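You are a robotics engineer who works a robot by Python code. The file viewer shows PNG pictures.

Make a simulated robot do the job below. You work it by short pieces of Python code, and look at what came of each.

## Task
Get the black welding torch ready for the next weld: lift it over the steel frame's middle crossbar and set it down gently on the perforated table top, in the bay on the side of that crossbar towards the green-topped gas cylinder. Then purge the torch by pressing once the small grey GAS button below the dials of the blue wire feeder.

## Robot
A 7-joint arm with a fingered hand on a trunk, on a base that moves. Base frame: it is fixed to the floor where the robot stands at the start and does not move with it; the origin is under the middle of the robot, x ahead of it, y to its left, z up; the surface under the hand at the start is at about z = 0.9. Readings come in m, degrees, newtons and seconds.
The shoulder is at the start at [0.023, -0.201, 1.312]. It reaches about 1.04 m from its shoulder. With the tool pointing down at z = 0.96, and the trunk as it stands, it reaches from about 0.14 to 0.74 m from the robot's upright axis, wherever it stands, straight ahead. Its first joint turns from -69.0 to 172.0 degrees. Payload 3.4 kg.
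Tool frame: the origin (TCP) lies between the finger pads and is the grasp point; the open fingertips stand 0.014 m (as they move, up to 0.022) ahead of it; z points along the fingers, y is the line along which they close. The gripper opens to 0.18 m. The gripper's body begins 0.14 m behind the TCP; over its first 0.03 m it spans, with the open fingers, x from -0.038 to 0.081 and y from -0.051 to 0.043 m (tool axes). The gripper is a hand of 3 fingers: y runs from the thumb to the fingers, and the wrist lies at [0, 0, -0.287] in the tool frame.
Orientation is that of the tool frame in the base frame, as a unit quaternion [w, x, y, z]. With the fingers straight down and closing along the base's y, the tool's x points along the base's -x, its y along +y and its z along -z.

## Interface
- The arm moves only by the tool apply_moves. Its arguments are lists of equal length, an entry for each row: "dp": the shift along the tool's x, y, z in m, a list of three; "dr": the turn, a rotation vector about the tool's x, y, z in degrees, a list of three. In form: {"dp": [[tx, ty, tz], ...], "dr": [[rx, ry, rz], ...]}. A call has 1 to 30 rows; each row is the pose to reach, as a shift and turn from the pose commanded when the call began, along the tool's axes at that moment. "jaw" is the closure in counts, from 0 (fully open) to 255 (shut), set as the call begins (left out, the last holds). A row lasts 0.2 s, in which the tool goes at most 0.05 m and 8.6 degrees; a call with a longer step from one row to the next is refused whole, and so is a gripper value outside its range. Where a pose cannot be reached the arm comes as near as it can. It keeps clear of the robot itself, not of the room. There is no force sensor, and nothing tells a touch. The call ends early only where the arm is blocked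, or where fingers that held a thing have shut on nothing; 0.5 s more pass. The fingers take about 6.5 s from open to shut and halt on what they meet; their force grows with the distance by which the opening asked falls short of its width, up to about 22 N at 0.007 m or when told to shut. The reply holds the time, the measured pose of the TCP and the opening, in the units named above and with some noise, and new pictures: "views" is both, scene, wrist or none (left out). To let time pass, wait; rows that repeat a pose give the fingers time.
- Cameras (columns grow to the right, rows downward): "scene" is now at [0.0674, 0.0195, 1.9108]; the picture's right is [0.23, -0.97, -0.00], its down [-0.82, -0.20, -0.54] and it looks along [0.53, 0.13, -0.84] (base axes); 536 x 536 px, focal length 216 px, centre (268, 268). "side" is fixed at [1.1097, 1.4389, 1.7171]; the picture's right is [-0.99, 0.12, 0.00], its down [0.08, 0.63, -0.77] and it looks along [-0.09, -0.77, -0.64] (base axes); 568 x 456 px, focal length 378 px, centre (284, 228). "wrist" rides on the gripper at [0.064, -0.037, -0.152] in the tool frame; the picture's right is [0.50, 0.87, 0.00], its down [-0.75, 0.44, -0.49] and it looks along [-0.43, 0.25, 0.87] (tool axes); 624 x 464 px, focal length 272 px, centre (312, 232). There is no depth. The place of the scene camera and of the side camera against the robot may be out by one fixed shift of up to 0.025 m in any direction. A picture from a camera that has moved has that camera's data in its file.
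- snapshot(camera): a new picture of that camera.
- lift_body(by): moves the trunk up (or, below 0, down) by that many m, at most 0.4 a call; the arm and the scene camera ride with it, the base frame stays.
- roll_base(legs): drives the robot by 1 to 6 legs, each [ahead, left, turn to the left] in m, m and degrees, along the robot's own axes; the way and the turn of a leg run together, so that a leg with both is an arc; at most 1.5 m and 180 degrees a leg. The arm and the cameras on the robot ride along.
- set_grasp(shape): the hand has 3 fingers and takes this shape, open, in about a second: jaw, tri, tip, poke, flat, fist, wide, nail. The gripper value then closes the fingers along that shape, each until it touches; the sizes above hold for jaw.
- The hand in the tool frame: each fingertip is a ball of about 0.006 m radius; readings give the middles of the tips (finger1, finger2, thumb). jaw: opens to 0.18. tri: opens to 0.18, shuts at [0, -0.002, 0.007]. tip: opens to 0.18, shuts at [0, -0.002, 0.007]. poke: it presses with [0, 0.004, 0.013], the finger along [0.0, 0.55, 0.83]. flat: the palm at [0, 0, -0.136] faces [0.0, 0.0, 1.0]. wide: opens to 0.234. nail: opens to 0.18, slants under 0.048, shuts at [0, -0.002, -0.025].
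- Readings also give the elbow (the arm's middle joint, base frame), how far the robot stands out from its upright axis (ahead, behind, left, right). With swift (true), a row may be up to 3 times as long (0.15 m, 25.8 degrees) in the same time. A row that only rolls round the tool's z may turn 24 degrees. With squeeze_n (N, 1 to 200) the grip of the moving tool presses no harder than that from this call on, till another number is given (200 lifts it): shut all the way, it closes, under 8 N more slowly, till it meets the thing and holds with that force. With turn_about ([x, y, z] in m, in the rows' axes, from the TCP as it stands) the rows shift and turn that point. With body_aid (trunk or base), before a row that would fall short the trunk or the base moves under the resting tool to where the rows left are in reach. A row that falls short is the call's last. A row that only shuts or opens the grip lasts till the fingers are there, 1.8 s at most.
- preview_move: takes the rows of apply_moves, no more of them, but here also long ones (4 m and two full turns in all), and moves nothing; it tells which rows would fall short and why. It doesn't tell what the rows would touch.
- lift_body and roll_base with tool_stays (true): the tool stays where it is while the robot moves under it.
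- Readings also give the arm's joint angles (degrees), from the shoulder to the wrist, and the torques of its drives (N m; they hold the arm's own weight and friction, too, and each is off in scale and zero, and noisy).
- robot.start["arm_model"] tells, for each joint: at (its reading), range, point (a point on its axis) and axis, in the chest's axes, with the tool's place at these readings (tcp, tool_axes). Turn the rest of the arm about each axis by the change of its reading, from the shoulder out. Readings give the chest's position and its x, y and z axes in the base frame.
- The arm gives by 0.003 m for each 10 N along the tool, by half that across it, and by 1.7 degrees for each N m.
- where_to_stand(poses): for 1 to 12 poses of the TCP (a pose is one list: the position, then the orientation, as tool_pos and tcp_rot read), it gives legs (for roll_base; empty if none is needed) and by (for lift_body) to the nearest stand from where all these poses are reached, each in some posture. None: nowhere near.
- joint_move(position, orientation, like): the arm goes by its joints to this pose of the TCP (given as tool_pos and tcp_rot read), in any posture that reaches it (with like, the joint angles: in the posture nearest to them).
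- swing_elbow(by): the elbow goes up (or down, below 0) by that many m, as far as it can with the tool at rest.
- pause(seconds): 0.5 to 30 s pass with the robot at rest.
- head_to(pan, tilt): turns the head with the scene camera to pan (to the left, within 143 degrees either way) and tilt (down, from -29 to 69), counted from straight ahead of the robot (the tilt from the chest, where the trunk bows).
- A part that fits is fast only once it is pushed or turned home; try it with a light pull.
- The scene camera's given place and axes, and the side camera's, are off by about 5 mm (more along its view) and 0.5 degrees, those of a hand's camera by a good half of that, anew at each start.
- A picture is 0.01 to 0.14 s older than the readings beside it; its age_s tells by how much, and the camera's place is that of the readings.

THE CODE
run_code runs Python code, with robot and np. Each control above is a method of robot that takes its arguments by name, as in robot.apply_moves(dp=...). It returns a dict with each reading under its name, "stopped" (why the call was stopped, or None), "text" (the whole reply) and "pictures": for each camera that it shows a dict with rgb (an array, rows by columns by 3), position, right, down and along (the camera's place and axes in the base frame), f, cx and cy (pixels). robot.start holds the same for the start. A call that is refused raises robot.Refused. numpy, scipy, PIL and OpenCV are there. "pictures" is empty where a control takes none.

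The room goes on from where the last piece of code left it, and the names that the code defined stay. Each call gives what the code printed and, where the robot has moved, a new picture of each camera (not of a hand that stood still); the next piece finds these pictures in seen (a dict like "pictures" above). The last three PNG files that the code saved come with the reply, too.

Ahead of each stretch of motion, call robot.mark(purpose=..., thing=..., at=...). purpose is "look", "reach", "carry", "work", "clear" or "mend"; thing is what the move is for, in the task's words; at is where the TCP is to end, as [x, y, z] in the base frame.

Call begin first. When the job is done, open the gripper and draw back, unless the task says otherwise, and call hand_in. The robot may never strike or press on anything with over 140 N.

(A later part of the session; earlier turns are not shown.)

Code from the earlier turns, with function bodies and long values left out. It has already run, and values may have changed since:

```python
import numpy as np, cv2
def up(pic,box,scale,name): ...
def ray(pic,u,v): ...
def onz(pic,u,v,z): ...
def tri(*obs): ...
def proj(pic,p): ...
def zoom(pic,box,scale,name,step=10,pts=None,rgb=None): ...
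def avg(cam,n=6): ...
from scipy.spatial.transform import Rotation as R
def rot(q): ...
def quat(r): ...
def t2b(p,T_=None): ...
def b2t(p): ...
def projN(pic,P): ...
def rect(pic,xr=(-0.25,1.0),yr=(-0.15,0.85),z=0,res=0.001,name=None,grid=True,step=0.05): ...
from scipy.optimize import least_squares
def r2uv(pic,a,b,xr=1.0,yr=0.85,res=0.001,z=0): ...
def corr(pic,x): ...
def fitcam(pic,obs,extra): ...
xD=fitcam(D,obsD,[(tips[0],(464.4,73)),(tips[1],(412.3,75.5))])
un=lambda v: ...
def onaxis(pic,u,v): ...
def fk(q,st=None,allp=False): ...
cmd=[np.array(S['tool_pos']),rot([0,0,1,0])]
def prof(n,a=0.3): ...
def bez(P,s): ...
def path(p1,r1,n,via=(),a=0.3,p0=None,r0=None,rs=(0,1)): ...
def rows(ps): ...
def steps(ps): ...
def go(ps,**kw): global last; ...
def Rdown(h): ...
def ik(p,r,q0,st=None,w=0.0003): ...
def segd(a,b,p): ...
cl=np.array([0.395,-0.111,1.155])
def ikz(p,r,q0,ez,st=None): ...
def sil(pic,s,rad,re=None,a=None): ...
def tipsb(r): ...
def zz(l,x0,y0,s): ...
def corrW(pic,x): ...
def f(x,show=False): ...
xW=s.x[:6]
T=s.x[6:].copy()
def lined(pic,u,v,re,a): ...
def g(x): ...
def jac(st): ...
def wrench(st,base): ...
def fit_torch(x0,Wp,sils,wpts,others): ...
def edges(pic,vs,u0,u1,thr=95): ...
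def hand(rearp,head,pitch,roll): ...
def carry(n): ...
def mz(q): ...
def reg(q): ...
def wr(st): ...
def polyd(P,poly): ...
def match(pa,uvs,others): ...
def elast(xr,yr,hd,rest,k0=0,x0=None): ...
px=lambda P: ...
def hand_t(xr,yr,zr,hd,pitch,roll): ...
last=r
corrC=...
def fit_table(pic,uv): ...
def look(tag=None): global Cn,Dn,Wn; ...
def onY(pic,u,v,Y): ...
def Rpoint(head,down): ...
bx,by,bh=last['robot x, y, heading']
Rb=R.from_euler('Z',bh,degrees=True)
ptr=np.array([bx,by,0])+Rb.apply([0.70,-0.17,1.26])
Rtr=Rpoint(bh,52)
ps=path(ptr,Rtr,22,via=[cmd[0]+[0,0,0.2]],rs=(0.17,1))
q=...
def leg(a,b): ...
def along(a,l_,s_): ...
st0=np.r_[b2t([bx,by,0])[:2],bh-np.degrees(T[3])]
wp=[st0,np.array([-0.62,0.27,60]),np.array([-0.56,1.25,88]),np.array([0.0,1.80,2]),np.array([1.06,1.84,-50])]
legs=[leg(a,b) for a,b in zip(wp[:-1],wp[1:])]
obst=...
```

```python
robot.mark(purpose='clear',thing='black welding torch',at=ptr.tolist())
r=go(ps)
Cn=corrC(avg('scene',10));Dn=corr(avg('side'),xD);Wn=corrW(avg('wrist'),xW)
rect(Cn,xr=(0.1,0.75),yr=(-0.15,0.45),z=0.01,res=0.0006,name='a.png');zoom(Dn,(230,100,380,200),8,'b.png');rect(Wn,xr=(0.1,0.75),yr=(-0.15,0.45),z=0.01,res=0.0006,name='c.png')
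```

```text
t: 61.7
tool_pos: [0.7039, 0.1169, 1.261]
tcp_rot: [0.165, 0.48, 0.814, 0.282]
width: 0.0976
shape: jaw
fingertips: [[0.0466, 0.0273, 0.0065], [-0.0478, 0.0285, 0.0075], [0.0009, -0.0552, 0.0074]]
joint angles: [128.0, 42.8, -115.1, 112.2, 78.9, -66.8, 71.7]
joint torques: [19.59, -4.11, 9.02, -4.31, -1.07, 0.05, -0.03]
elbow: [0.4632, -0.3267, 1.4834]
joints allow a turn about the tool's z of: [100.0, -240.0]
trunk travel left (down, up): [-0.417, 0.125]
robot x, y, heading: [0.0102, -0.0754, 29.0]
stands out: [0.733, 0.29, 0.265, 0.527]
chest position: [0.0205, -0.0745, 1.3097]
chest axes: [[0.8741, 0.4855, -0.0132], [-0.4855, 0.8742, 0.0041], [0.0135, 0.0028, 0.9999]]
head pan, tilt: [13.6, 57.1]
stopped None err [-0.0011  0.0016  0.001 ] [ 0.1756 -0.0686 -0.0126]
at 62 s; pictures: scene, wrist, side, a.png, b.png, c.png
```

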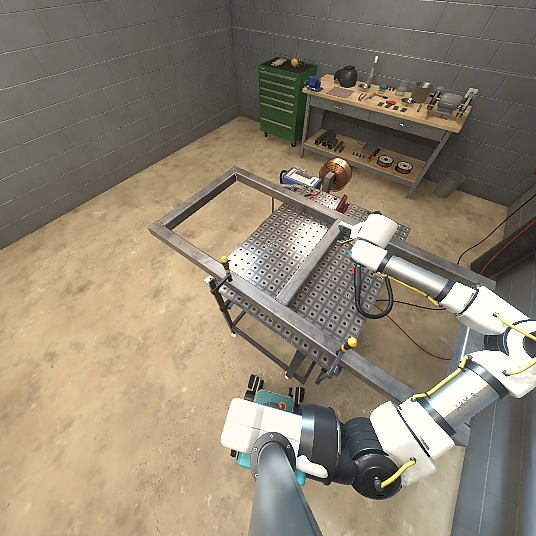

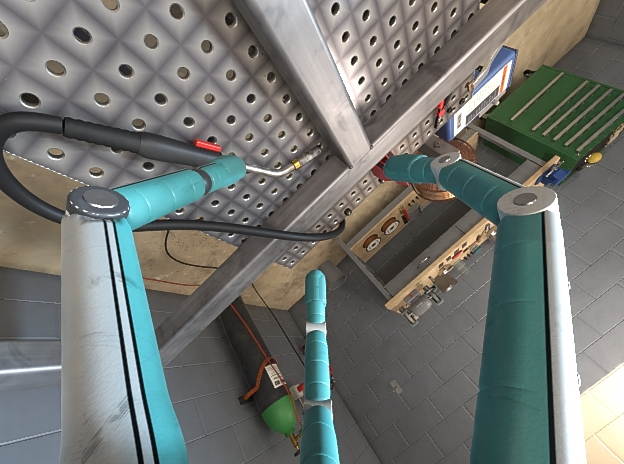

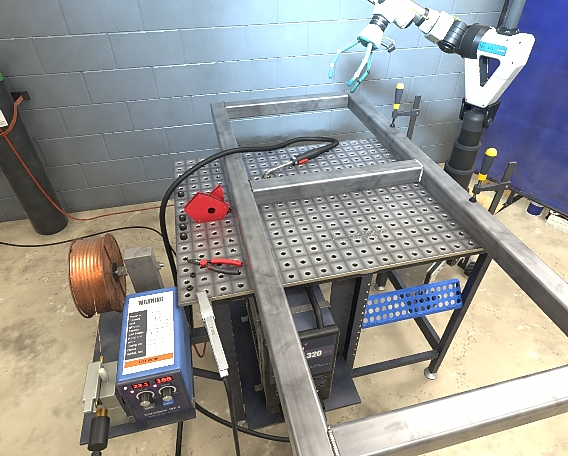

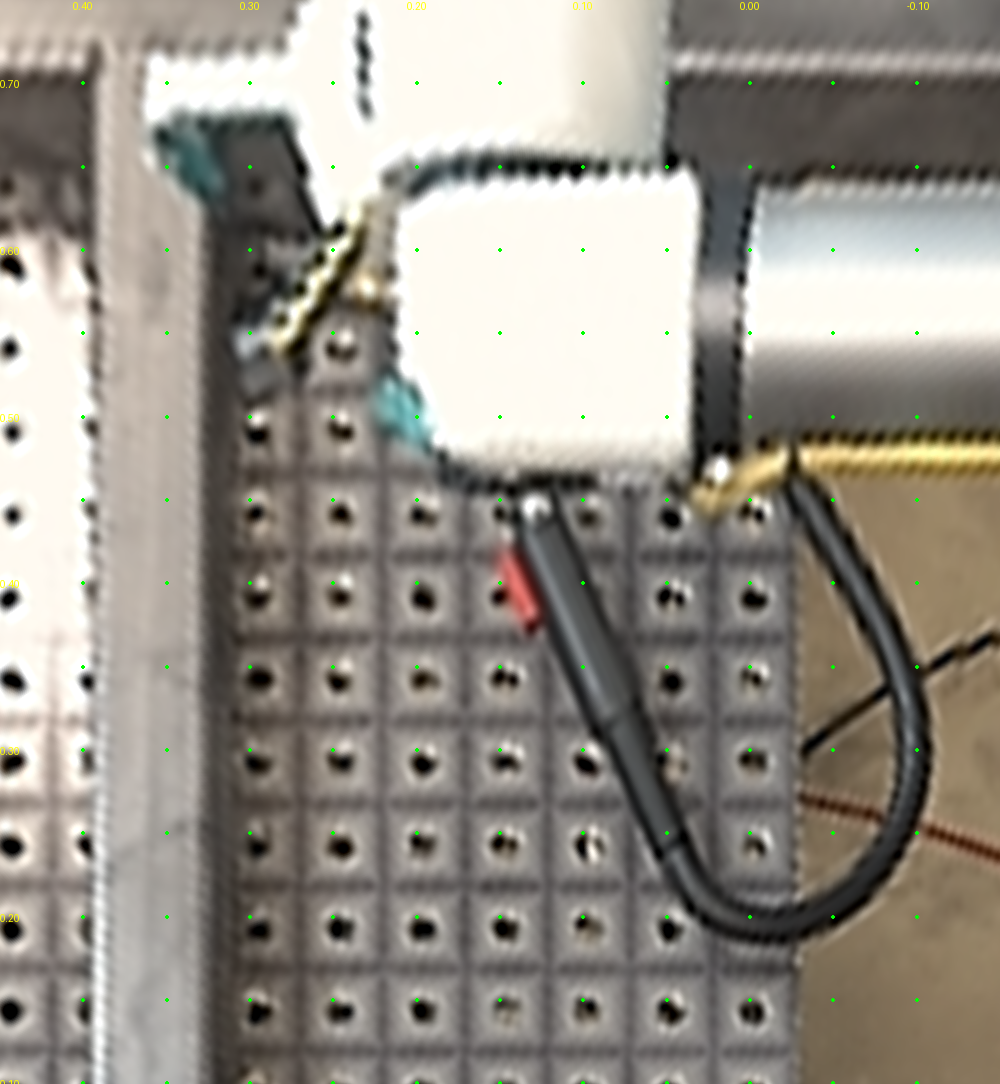

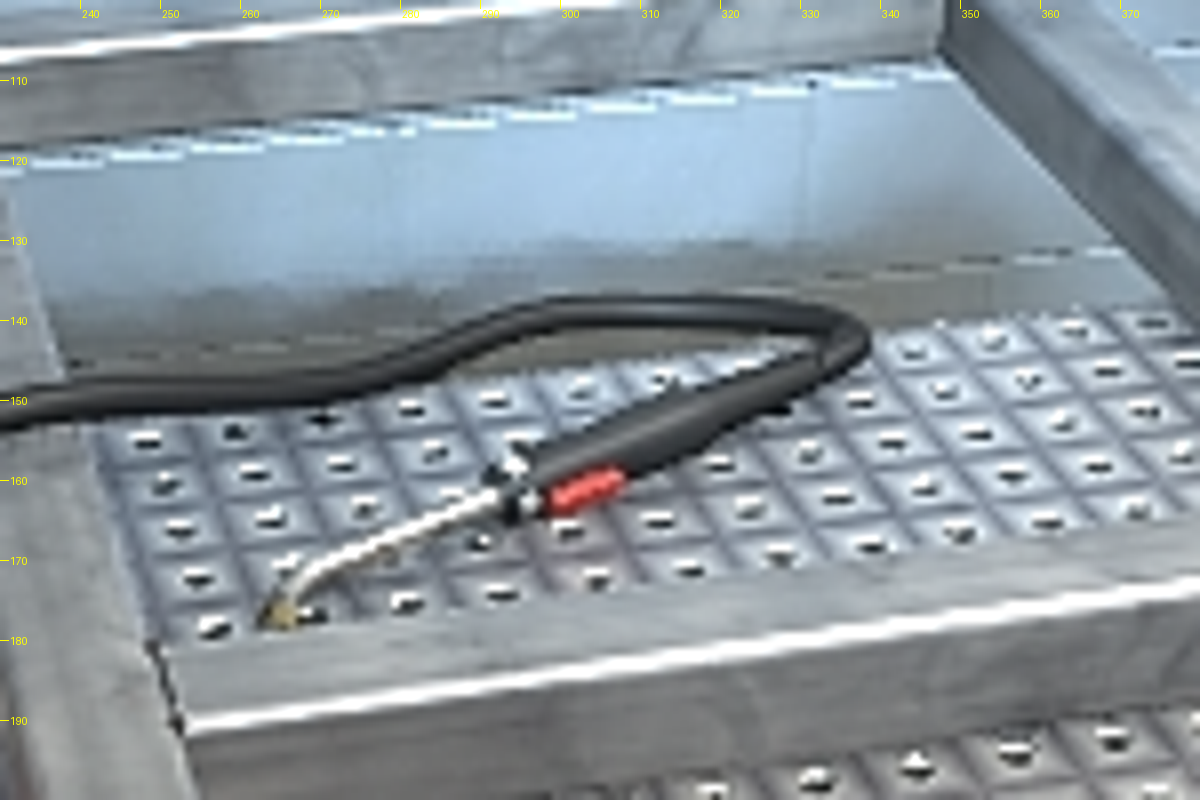

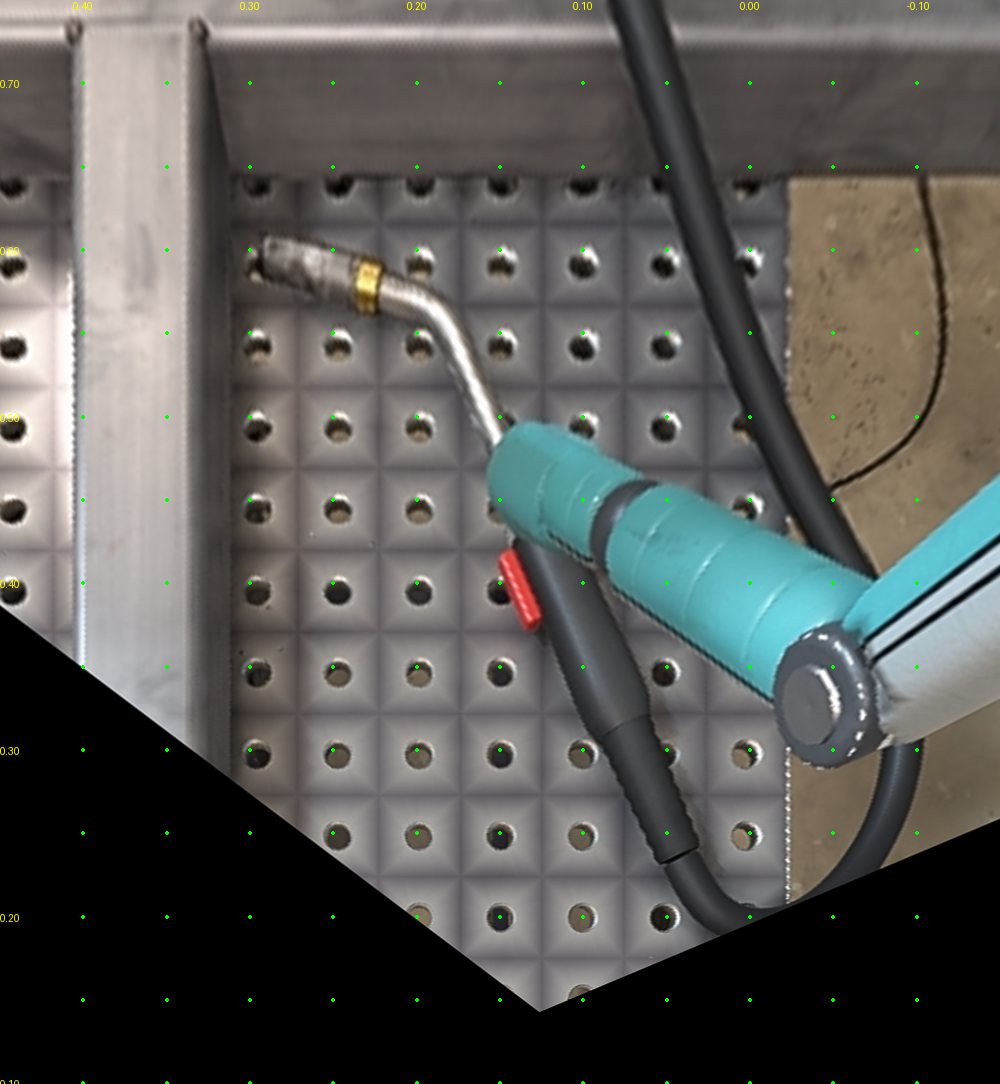

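```python
Wtorch=Wn;Dtorch=Dn
wp=[st0,np.array([-0.60,0.17,36]),np.array([-0.61,0.70,82]),np.array([-0.55,1.27,80]),np.array([0.0,1.80,4]),np.array([1.06,1.84,-50])]
legs=[leg(a,b) for a,b in zip(wp[:-1],wp[1:])];print(np.round(legs,3));clr=[]
for a,l_ in zip(wp[:-1],legs):
    out=[]
    for s_ in np.linspace(0,1,15):
        x_,y_,h_=along(a,l_,s_);c_,s2_=np.cos(np.radians(h_)),np.sin(np.radians(h_));d_=obst-[x_,y_];loc=np.c_[c_*d_[:,0]+s2_*d_[:,1],-s2_*d_[:,0]+c_*d_[:,1]]
        out.append(np.linalg.norm(np.maximum(np.abs(np.delete(loc,6,0))-[0.255,0.215],0),axis=1).min())
    print(np.round(out,3));clr.append(out)
gas=onY(Dn,149,407.5,0.972)
if min(clr[0][1:])>clr[0][0] and np.min(clr[1:])>0.1:
    robot.mark(purpose='reach',thing='grey GAS button of the blue wire feeder',at=gas.tolist())
    r=robot.roll_base(legs=legs);last=r;print(r['text'],r['stopped'])
    print(b2t(last['robot x, y, heading'][:2]+[0]))
```

```text
[[ -0.099   0.134  13.808]
 [  0.461   0.289  46.   ]
 [  0.572   0.03   -2.   ]
 [  0.822   0.028 -76.   ]
 [  0.997   0.468 -54.   ]]
[0.017 0.021 0.025 0.032 0.042 0.051 0.06  0.07  0.075 0.079 0.083 0.089
 0.095 0.102 0.111]
[0.111 0.104 0.117 0.109 0.104 0.103 0.105 0.094 0.067 0.084 0.111 0.137
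 0.17  0.201 0.222]
[0.222 0.224 0.227 0.229 0.231 0.234 0.237 0.243 0.24  0.236 0.235 0.237
 0.238 0.24  0.242]
[0.242 0.237 0.233 0.23  0.23  0.23  0.233 0.237 0.242 0.249 0.257 0.267
 0.278 0.29  0.303]
[0.303 0.346 0.361 0.372 0.378 0.381 0.38  0.375 0.366 0.361 0.361 0.34
 0.316 0.288 0.257]
at 62 s; pictures: none, as the robot has not moved
```

```python
wp=[st0,np.array([-0.63,0.18,38]),np.array([-0.66,0.70,80]),np.array([-0.56,1.27,78]),np.array([0.0,1.80,4]),np.array([1.06,1.84,-50])]
legs=[leg(a,b) for a,b in zip(wp[:-1],wp[1:])];clr=[]
for a,l_ in zip(wp[:-1],legs):
    out=[]
    for s_ in np.linspace(0,1,15):
        x_,y_,h_=along(a,l_,s_);c_,s2_=np.cos(np.radians(h_)),np.sin(np.radians(h_));d_=obst-[x_,y_];loc=np.c_[c_*d_[:,0]+s2_*d_[:,1],-s2_*d_[:,0]+c_*d_[:,1]]
        out.append(np.linalg.norm(np.maximum(np.abs(np.delete(loc,6,0))-[0.255,0.215],0),axis=1).min())
    clr.append(out)
print(np.min(clr,1))
if min(clr[0][1:])>clr[0][0] and np.min(clr[1:])>0.09:
    robot.mark(purpose='reach',thing='grey GAS button of the blue wire feeder',at=gas.tolist())
    r=robot.roll_base(legs=legs);last=r;print(r['text'],r['stopped'])
    print(b2t(list(last['robot x, y, heading'][:2])+[0]))
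```

```text
[0.0174 0.1115 0.2475 0.2328 0.2566]
t: 78.6
tool_pos: [1.6927, 1.2458, 1.261]
tcp_rot: [0.299, 0.866, 0.379, 0.13]
width: 0.0976
shape: jaw
fingertips: [[0.0466, 0.0273, 0.0065], [-0.0478, 0.0285, 0.0075], [0.0009, -0.0552, 0.0074]]
joint angles: [128.0, 42.7, -115.0, 112.1, 79.2, -66.9, 71.7]
joint torques: [19.99, -3.94, 9.14, -4.51, -1.03, -0.02, -0.02]
elbow: [1.1979, 1.333, 1.4817]
trunk travel left (down, up): [-0.417, 0.125]
robot x, y, heading: [1.2972, 1.8445, -42.5]
stands out: [0.733, 0.283, 0.268, 0.526]
chest position: [1.2989, 1.8332, 1.3098]
chest axes: [[0.7352, -0.6777, -0.0131], [0.6778, 0.7352, 0.0039], [0.007, -0.0118, 0.9999]]
head pan, tilt: [13.6, 57.1]
cut short: leg 4, 5 None
[ 1.0572  1.8548 -0.8986]
at 79 s; pictures: scene, wrist, side
```

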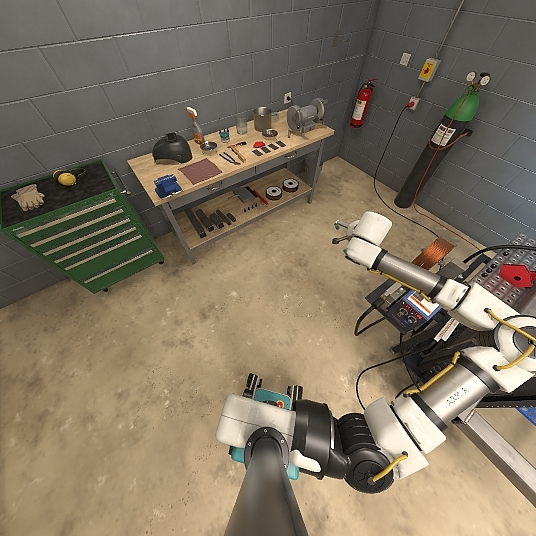

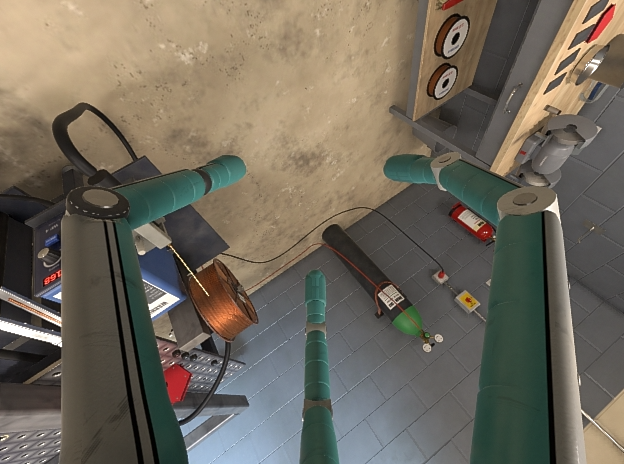

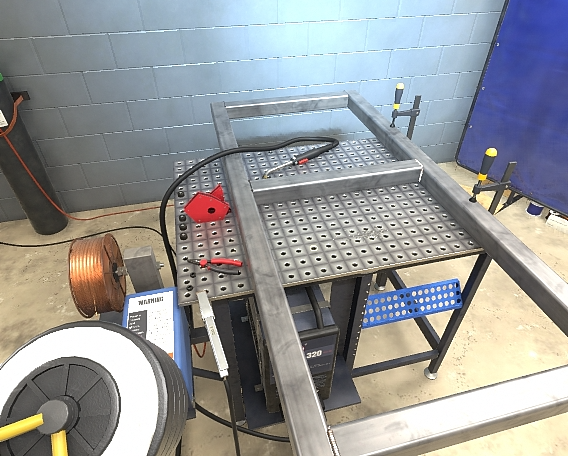

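```python
Cf=corrC(avg('scene',8));Wf=corrW(avg('wrist'),xW)
ref=[gas,t2b([0.9303,0.9652,-0.0109]),t2b([1.0751,0.9647,-0.0105]),t2b([0.7155,1.265,0.071]),t2b([1.0735,0.6947,-0.012])]
zoom(Cf,(340,260,480,420),7,'a.png',pts=ref)
zoom(Wf,(0,90,240,330),5,'b.png',pts=ref)
```

```text
at 79 s; pictures: a.png, b.png
```

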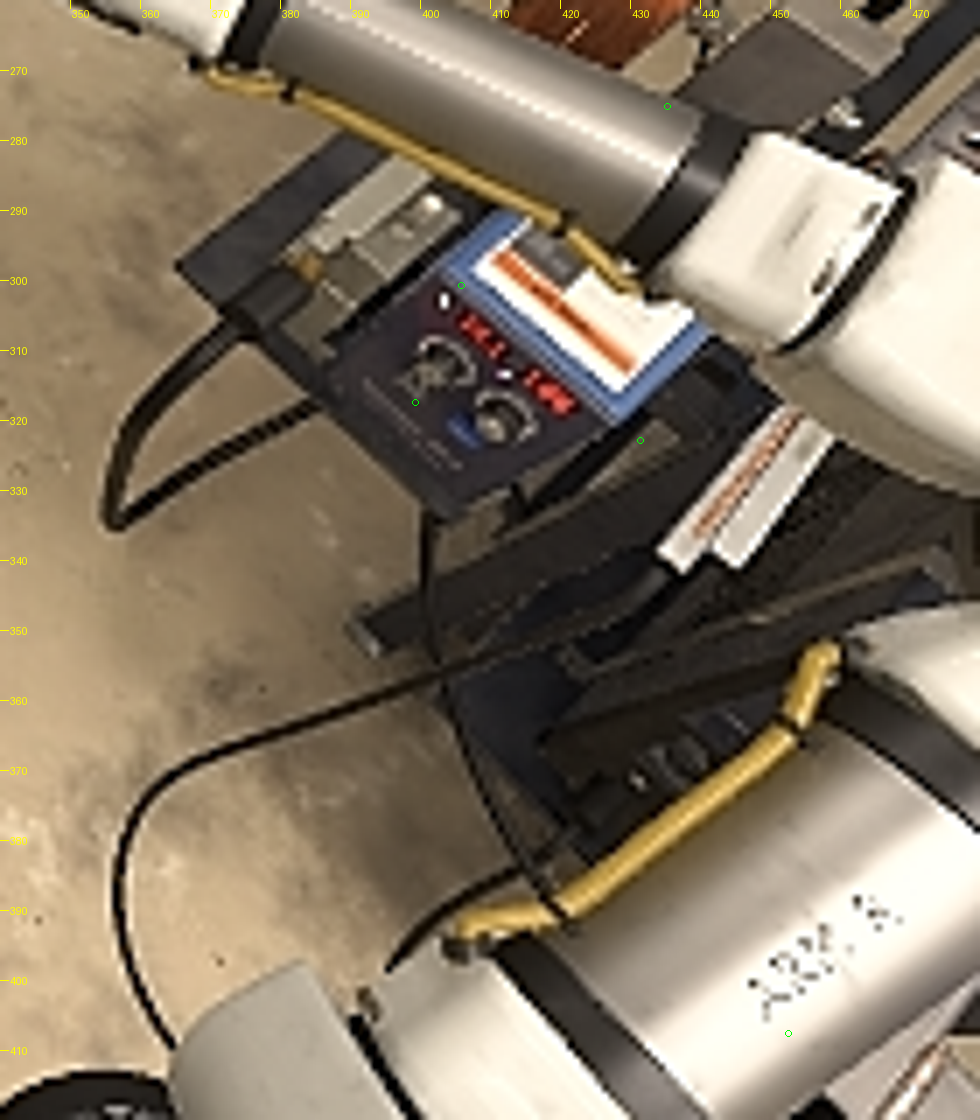

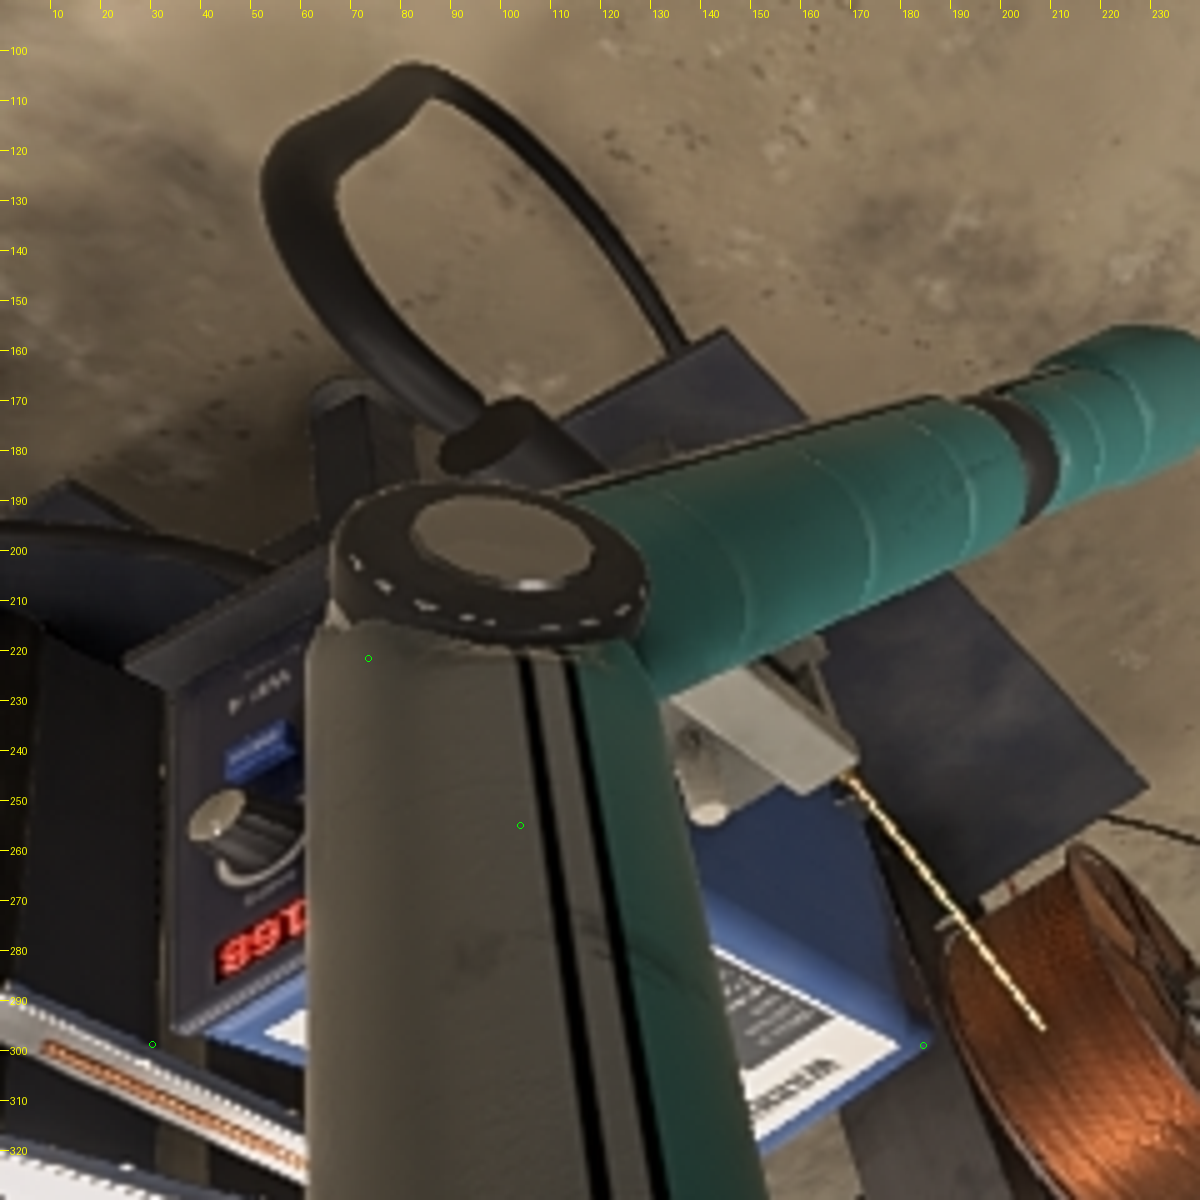

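```python
du,dv=2.8,2.3
for n,o in {'inch':((Wf,51,239.5),(Dn,168.5,403.2),(Cf,406+du,321.5+dv)),'knobR':((Wf,43.4,253),(Dn,167.5,398.2)),'connector end':((Wf,96,176),(Dn,97,447),(Cf,374.5+du,306.5+dv)),'tray corner':((Wf,144.7,155.5),(Dn,80,445),(Cf,365+du,297.8+dv)),'clamp end':((Dn,224,377),(Cf,436+du,340+dv)),'clamp end up':((Dn,224,369),(Cf,443.5+du,339.5+dv))}.items():
    p,e=tri(*o);print(n,e,b2t(p))
cw=zz([(470,420),(400,370),(340,300),(305,220),(305,160),(360,115),(415,80),(500,120),(600,220),(680,345)],0,90,5)
cc=[(u+du,v+dv) for u,v in zz([(235,328),(190,365),(145,415),(120,470),(114,520),(180,480),(250,440),(320,405)],340,260,7)]
for u,v in cc[:5]:
    zs=np.linspace(0.3,0.85,221);P=np.array([onz(Cf,u,v,z) for z in zs]);e=polyd(projN(Wf,P),cw);print('lead',b2t(P[e.argmin()]),e.min().round(1))
ce=[(u+du,v+dv) for u,v in zz([(670,570),(600,615),(500,655),(400,690),(300,725),(200,760),(140,815),(118,890),(135,980),(175,1050)],340,260,7)]
for u,v in[(225,380),(230,395),(234,425),(238,455)]:
    zs=np.linspace(0.1,0.9,221);P=np.array([onz(Dn,u,v,z) for z in zs]);e=polyd(projN(Cf,P),ce);print('earth',b2t(P[e.argmin()]),e.min().round(1))
```

```text
inch [0.0027, 0.0049, 0.0024] [ 0.98    0.9758 -0.1281]
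knobR [0.0034, 0.0034] [ 0.9744  0.9865 -0.0867]
connector end [0.0027, 0.0033, 0.0044] [ 1.1399  1.0429 -0.1293]
tray corner [0.0043, 0.0048, 0.0063] [ 1.2167  0.9813 -0.2241]
clamp end [0.003, 0.003] [ 0.8354  0.9585 -0.0985]
clamp end up [0.0022, 0.0022] [ 0.8305  0.9729 -0.0384]
lead [ 1.1378  1.0404 -0.1386] 1.1
lead [ 1.1488  0.8736 -0.4936] 0.0
lead [ 1.1422  0.9041 -0.5811] 0.0
lead [ 1.116   1.0456 -0.4436] 0.1
lead [ 1.0848  1.0101 -0.5986] 6.5
earth [ 0.8325  0.9651 -0.1077] 0.1
earth [ 0.8267  0.9738 -0.1732] 0.0
earth [ 0.8303  0.9912 -0.315 ] 0.0
earth [ 0.8354  1.     -0.5114] 0.0
at 79 s; pictures: none, as the robot has not moved
```

```python
gas=t2b([1.029,0.975,-0.135])
nrm=np.array([-np.sin(T[3]),np.cos(T[3]),0])
Rpr=Rpoint(np.degrees(T[3])-90,33.5);ptip=np.array([0,0.004,0.013])
ppre=gas+0.12*nrm-Rpr.apply(ptip);ppr=gas-0.01*nrm-Rpr.apply(ptip)
q0=np.array(last['joint angles']);sols={}
for ez in(1.0,1.1,1.2,1.3):
    q,e=ikz(ppre,Rpr,q0-[60,0,-20,0,0,-30,0],ez,last);q2,e2=ik(ppr,Rpr,q,last);sols[ez]=q
    print(ez,q.round(0),round(e,3),b2t(fk(q,last,True)[2][3]).round(2),q2.round(0),round(e2,3))
q=q0.copy()
for p,r_ in path(ppre,Rpr,12,p0=np.array(last['tool_pos']),r0=rot(last['tcp_rot']),via=[ppre+0.05*nrm+[0,0,0.2]]):
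    q,e=ik(p,r_,q,last);print(b2t(p),q.round(0),b2t(fk(q,last,True)[2][3]).round(2))
```

```text
1.0 [ -5.  39. -25.  94. -27. -59.  90.] 0.0 [0.74 1.55 0.1 ] [ 12.  39. -27.  72. -20. -46.  85.] 0.0
1.1 [ 17.  59. -66.  96. -17. -66. 118.] 0.0 [0.73 1.44 0.2 ] [ 28.  54. -65.  73. -11. -49. 111.] 0.0
1.2 [  66.   60. -131.   98.   -6.  -69.  145.] 0.0 [0.79 1.35 0.3 ] [  68.   55. -130.   76.   -1.  -50.  142.] 0.0
1.3 [  77.   55. -147.   99.   -3.  -69.  153.] 0.002 [0.83 1.33 0.33] [  77.   51. -146.   76.    1.  -49.  151.] 0.0
[1.3738 1.2126 0.358 ] [ 128.   43. -115.  113.   78.  -67.   72.] [0.89 1.35 0.58]
[1.3433 1.2077 0.3319] [ 127.   48. -118.  118.   73.  -67.   76.] [0.86 1.35 0.56]
[1.2848 1.1975 0.2791] [ 124.   57. -122.  127.   61.  -68.   82.] [0.81 1.35 0.53]
[1.2193 1.1847 0.2146] [ 119.   66. -128.  133.   45.  -68.   88.] [0.76 1.35 0.48]
[1.1628 1.1719 0.1519] [ 112.   73. -133.  134.   29.  -67.   94.] [0.73 1.37 0.44]
[1.1162 1.1593 0.0919] [ 104.   77. -137.  131.   15.  -65.  103.] [0.71 1.38 0.41]
[1.0796 1.1469 0.0345] [  96.   76. -140.  125.    4.  -64.  114.] [0.71 1.37 0.4 ]
[ 1.0529  1.1345 -0.0203] [  88.   72. -141.  118.   -4.  -65.  127.] [0.73 1.36 0.38]
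[ 1.0362  1.1225 -0.0717] [  80.   67. -141.  110.   -6.  -67.  138.] [0.76 1.35 0.35]
[ 1.0299  1.1132 -0.1103] [  75.   61. -140.  102.   -6.  -69.  145.] [0.79 1.34 0.33]
[ 1.029   1.1088 -0.1283] [  72.   58. -139.   99.   -5.  -69.  148.] [0.81 1.34 0.32]
[ 1.029   1.108  -0.1312] [  72.   58. -139.   98.   -5.  -70.  149.] [0.81 1.34 0.31]
at 79 s; pictures: none, as the robot has not moved
```

```python
qp,e=ikz(ppre,Rpr,sols[1.2],1.18,last);print(qp,e);ok=e<1e-3
for s_ in np.linspace(0,1,9):
    p,r_,Jp=fk(q0*(1-s_)+qp*s_,last,True);t_=b2t(p);print(t_,b2t(Jp[3]));ok&=(t_[1]>1.07) and (t_[2]>-0.06 or t_[0]<1.08)
if ok:
    robot.mark(purpose='reach',thing='grey GAS button of the blue wire feeder',at=(gas-Rpr.apply(ptip)).tolist())
    print(robot.set_grasp(shape='poke')['fingertips'])
    r=robot.joint_move(position=ppre.tolist(),orientation=quat(Rpr),like=qp.tolist());last=r;print(r['text'],r['stopped'])
    cmd[0],cmd[1]=ppre,Rpr
    Wp1=corrW(avg('wrist',10),xW);Dp1=corr(avg('side'),xD);rp1=last
    zoom(Wp1,(100,40,420,300),3.6,'a.png',step=20,pts=[gas]+tipsb(last));zoom(Dp1,(60,300,260,456),6,'b.png',pts=[gas]+tipsb(last))
```

```text
[  56.2224   62.0988 -117.8712   97.3653   -8.6475  -69.1633  138.9665] 1.3703387911171935e-07
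[1.3781 1.2159 0.3637] [0.8945 1.3557 0.5829]
[1.3611 1.1636 0.3002] [0.8946 1.3363 0.5368]
[1.3335 1.1206 0.232 ] [0.8896 1.3238 0.4903]
[1.2962 1.0885 0.1622] [0.8795 1.3178 0.4449]
[1.2508 1.0683 0.0934] [0.8647 1.3181 0.4022]
[1.1993 1.0603 0.0282] [0.8458 1.3239 0.3635]
[ 1.1438  1.0645 -0.0316] [0.8235 1.3346 0.3299]
[ 1.0865  1.0806 -0.0849] [0.7986 1.3491 0.3023]
[ 1.029   1.108  -0.1312] [0.772  1.3665 0.2814]
at 79 s; pictures: none, as the robot has not moved
```

```python
ppre=gas+0.14*nrm-Rpr.apply(ptip)
qp,e=ikz(ppre,Rpr,qp,1.18,last);ok=e<1e-3
for s_ in np.linspace(0,1,9):
    p,r_,Jp=fk(q0*(1-s_)+qp*s_,last,True);t_=b2t(p);ok&=(t_[1]>1.06) and np.linalg.norm(t_-[1.14,1.06,-0.13])>0.07
print(ok)
if ok:
    robot.mark(purpose='reach',thing='grey GAS button of the blue wire feeder',at=(gas-Rpr.apply(ptip)).tolist())
    print(robot.set_grasp(shape='poke')['fingertips'])
    r=robot.joint_move(position=ppre.tolist(),orientation=quat(Rpr),like=qp.tolist());last=r;print(r['text'],r['stopped'])
    cmd[0],cmd[1]=ppre,Rpr
    Wp1=corrW(avg('wrist',10),xW);Dp1=corr(avg('side'),xD);rp1=last
    zoom(Wp1,(100,40,420,300),3.6,'a.png',step=20,pts=[gas]+tipsb(last));zoom(Dp1,(60,300,260,456),6,'b.png',pts=[gas]+tipsb(last))
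```

```text
True
[[0.0119, 0.0074, -0.0408], [-0.0131, 0.0066, -0.044], [0.0004, -0.0005, 0.0091]]
t: 84.3
tool_pos: [1.3549, 1.1197, 0.7682]
tcp_rot: [0.47, 0.881, 0.053, 0.028]
width: 0.0
shape: poke
fingertips: [[0.0149, 0.0085, -0.0462], [-0.0142, 0.008, -0.0459], [0.0008, 0.0001, 0.008]]
joint angles: [52.1, 63.0, -113.8, 100.6, -10.2, -72.2, 137.5]
joint torques: [13.21, 8.41, 5.91, 2.21, -0.59, -0.47, -0.1]
elbow: [1.0639, 1.3313, 1.1758]
trunk travel left (down, up): [-0.417, 0.125]
robot x, y, heading: [1.2972, 1.8445, -42.5]
stands out: [0.554, 0.284, 0.268, 0.616]
chest position: [1.2973, 1.8312, 1.3108]
chest axes: [[0.7352, -0.6778, -0.0122], [0.6779, 0.7352, 0.0054], [0.0053, -0.0123, 0.9999]]
head pan, tilt: [13.6, 57.1] None
at 84 s; pictures: scene, wrist, side, a.png, b.png
```

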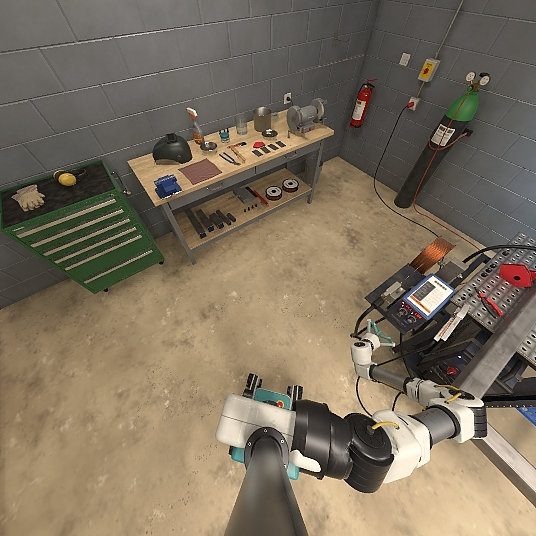

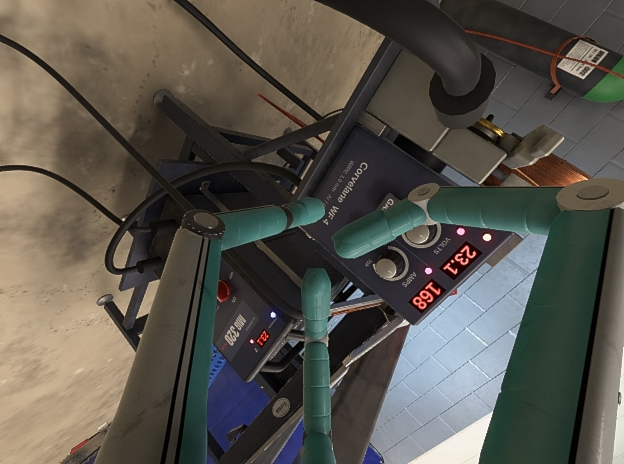

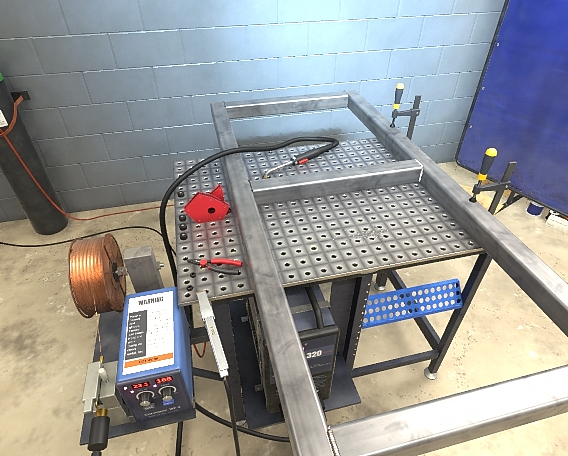

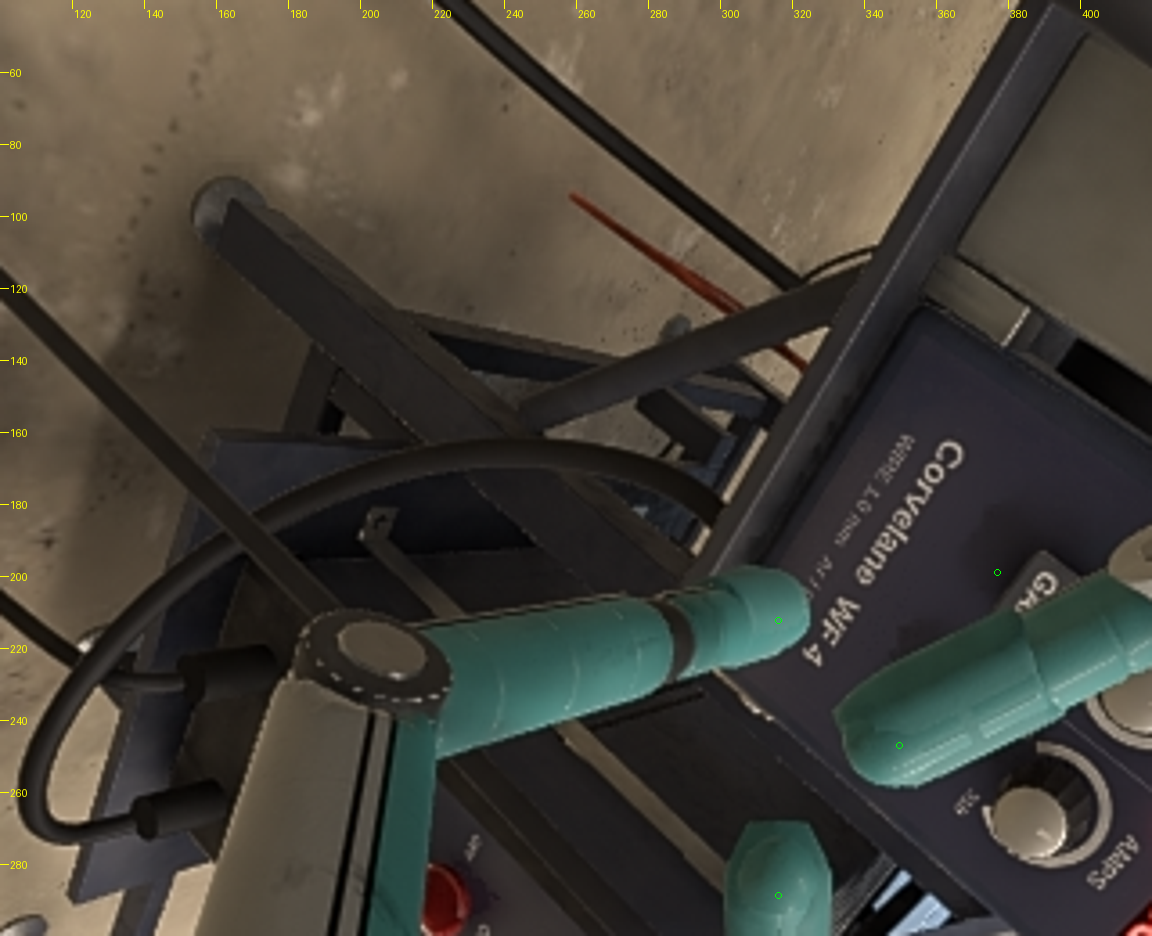

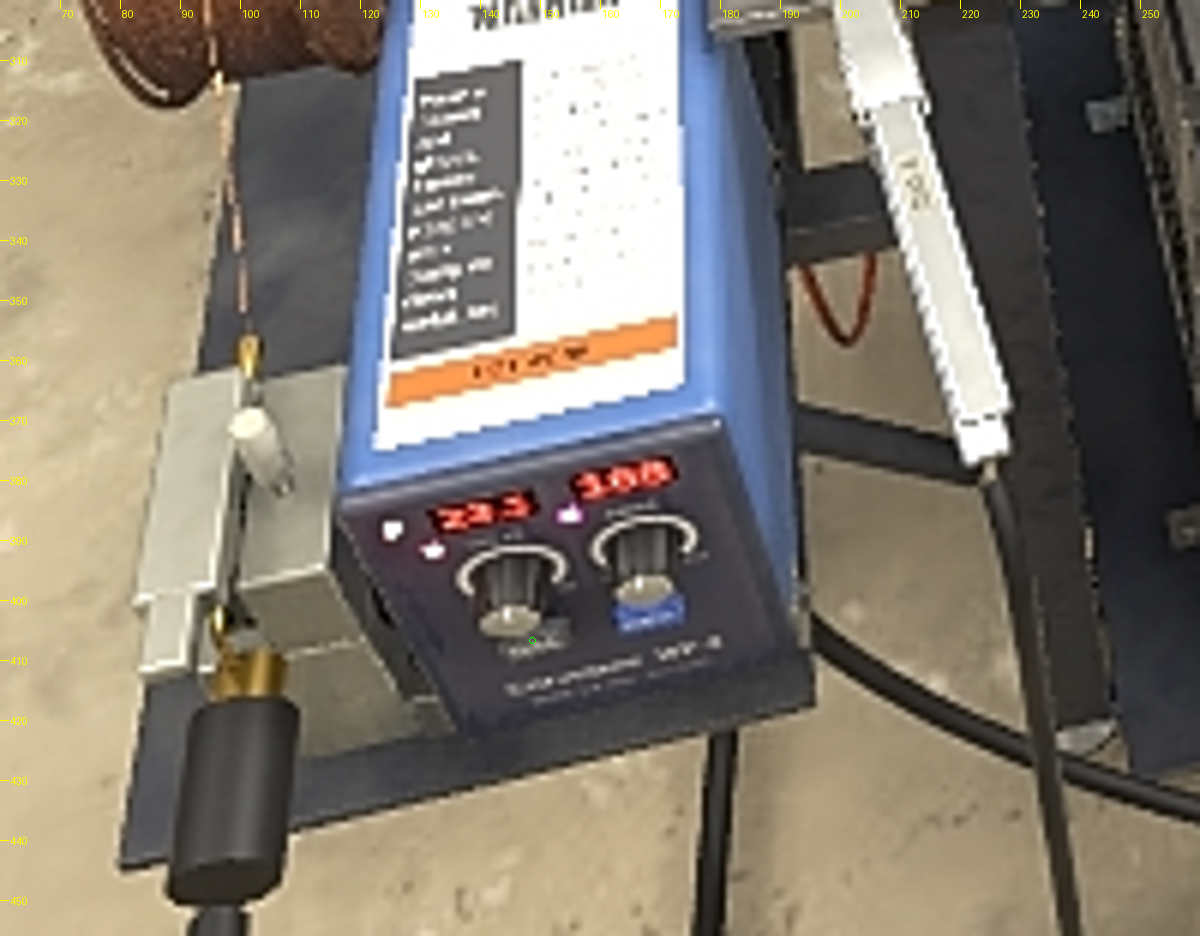

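```python
def gam(pic,g=0.6): return (255*(pic['rgb']/255.)**g).astype(np.uint8)
zoom(Wp1,(340,150,540,330),6,'a.png',rgb=gam(Wp1))
zoom(Wf,(20,210,80,310),11,'b.png',rgb=gam(Wf))
zoom(Dp1,(112,362,196,424),14,'c.png',rgb=gam(Dp1,0.8))
```

```text
at 84 s; pictures: a.png, b.png, c.png
```

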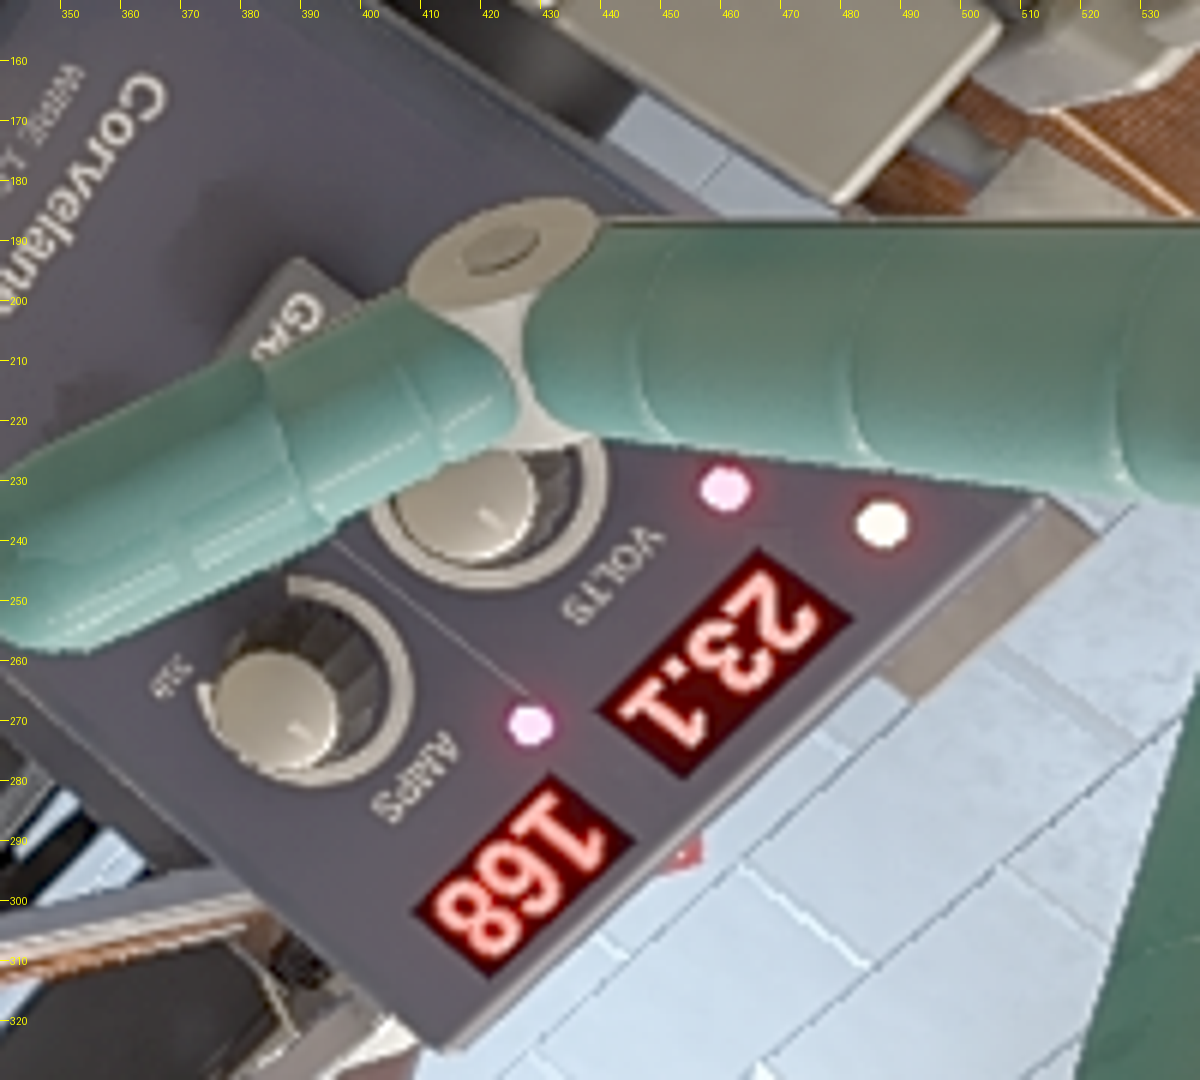

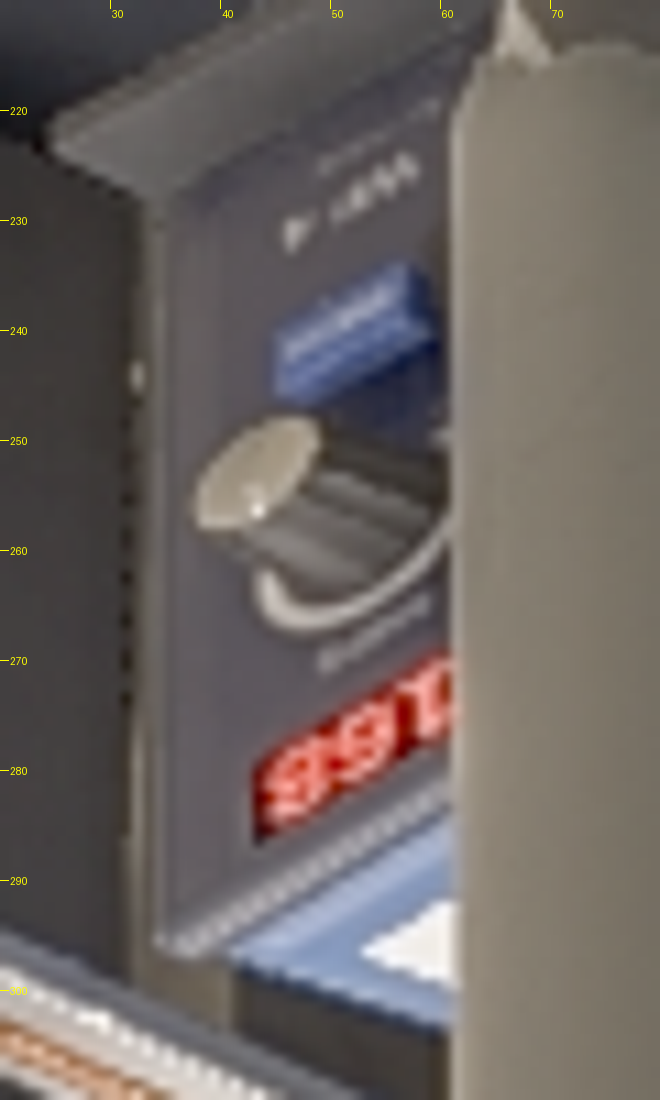

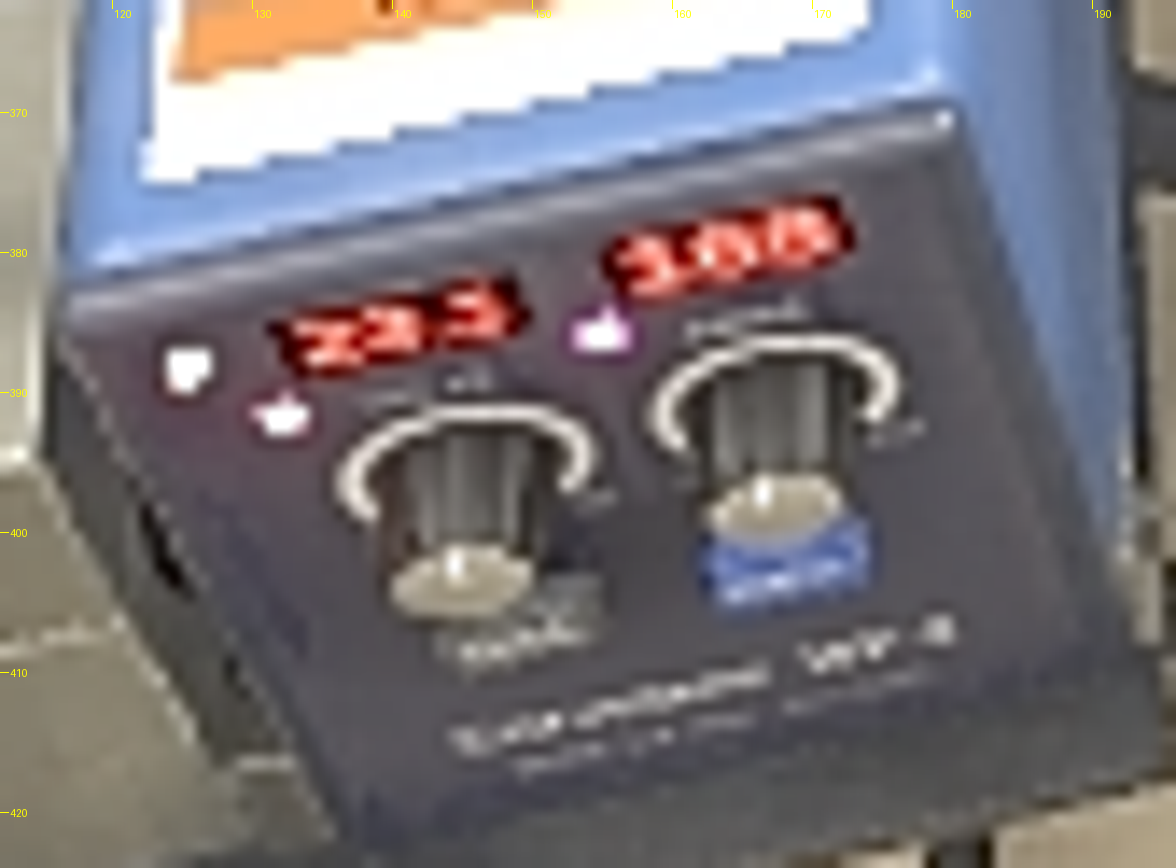

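```python
F={'knobR':dict(a=(386,268.3),b=(43.4,252.9),d=(167.3,398.2)),'knobL':dict(a=(417.3,234.2),d=(145,403.5)),
'dispTR':dict(a=(421.7,313),b=(43,286.8),d=(172,375.7)),'dispBR':dict(a=(408.6,301.8),b=(42.8,279.6),d=(173.3,379.8)),
'led1':dict(a=(487,237.3),d=(125.5,388.3)),'led2':dict(a=(461,231.3),d=(132,391.7)),'led3':dict(a=(428.4,270.8),d=(154.9,385.7)),
'4':dict(a=(326.5,222),b=(46.8,231.2),d=(179,407)),'C':dict(a=(363,166),d=(145,415)),'G':dict(a=(389.5,202),d=(146,408.6)),'A':dict(a=(384.4,208.6),d=(149.3,407.8)),'INCH':dict(b=(50.8,239.2),d=(168.6,403.3))}
def bundle(F,cams):
    names=list(F)
    def g(x):
        cs_=dict(cams);cs_['d']=corr(cams['d'],np.r_[x[:3],0,0,0]);e=[x[:3]/[0.01,0.01,0.003]]
        for i,n in enumerate(names):
            for k,uv_ in F[n].items(): e.append((proj(cs_[k],x[3+3*i:6+3*i])-uv_)/0.5)
        return np.concatenate(e)
    s_=least_squares(g,np.r_[0,0,0,np.tile(gas,len(names))]);print('shift',s_.x[:3],'max res',np.abs(s_.fun).max().round(1))
    out={n:s_.x[3+3*i:6+3*i] for i,n in enumerate(names)}
    for n in names: print(n,b2t(out[n]))
    return out
FP=bundle(F,dict(a=Wp1,b=Wf,d=Dp1))
print('corner',b2t(onY(Wp1,389.5,192.5,b2t(FP['A'])[1])))
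print('thumb',b2t(tipsb(last)[2]))
```

```text
shift [ 0.0054 -0.0067 -0.0007] max res 2.0
knobR [ 0.9778  0.9872 -0.0792]
knobL [ 1.0284  0.9887 -0.0782]
dispTR [ 0.9563  0.9676 -0.0182]
dispBR [ 0.9564  0.9679 -0.0362]
led1 [ 1.0625  0.9683 -0.0277]
led2 [ 1.0528  0.9683 -0.0484]
led3 [ 0.9996  0.9683 -0.0442]
4 [ 0.9656  0.9673 -0.1709]
C [ 1.0481  0.9693 -0.1716]
G [ 1.0355  0.979  -0.1216]
A [ 1.0268  0.9794 -0.1214]
INCH [ 0.9829  0.976  -0.1248]
corner [ 1.0433  0.9794 -0.1278]
thumb [ 1.0294  1.1216 -0.1348]
at 84 s; pictures: none, as the robot has not moved
```

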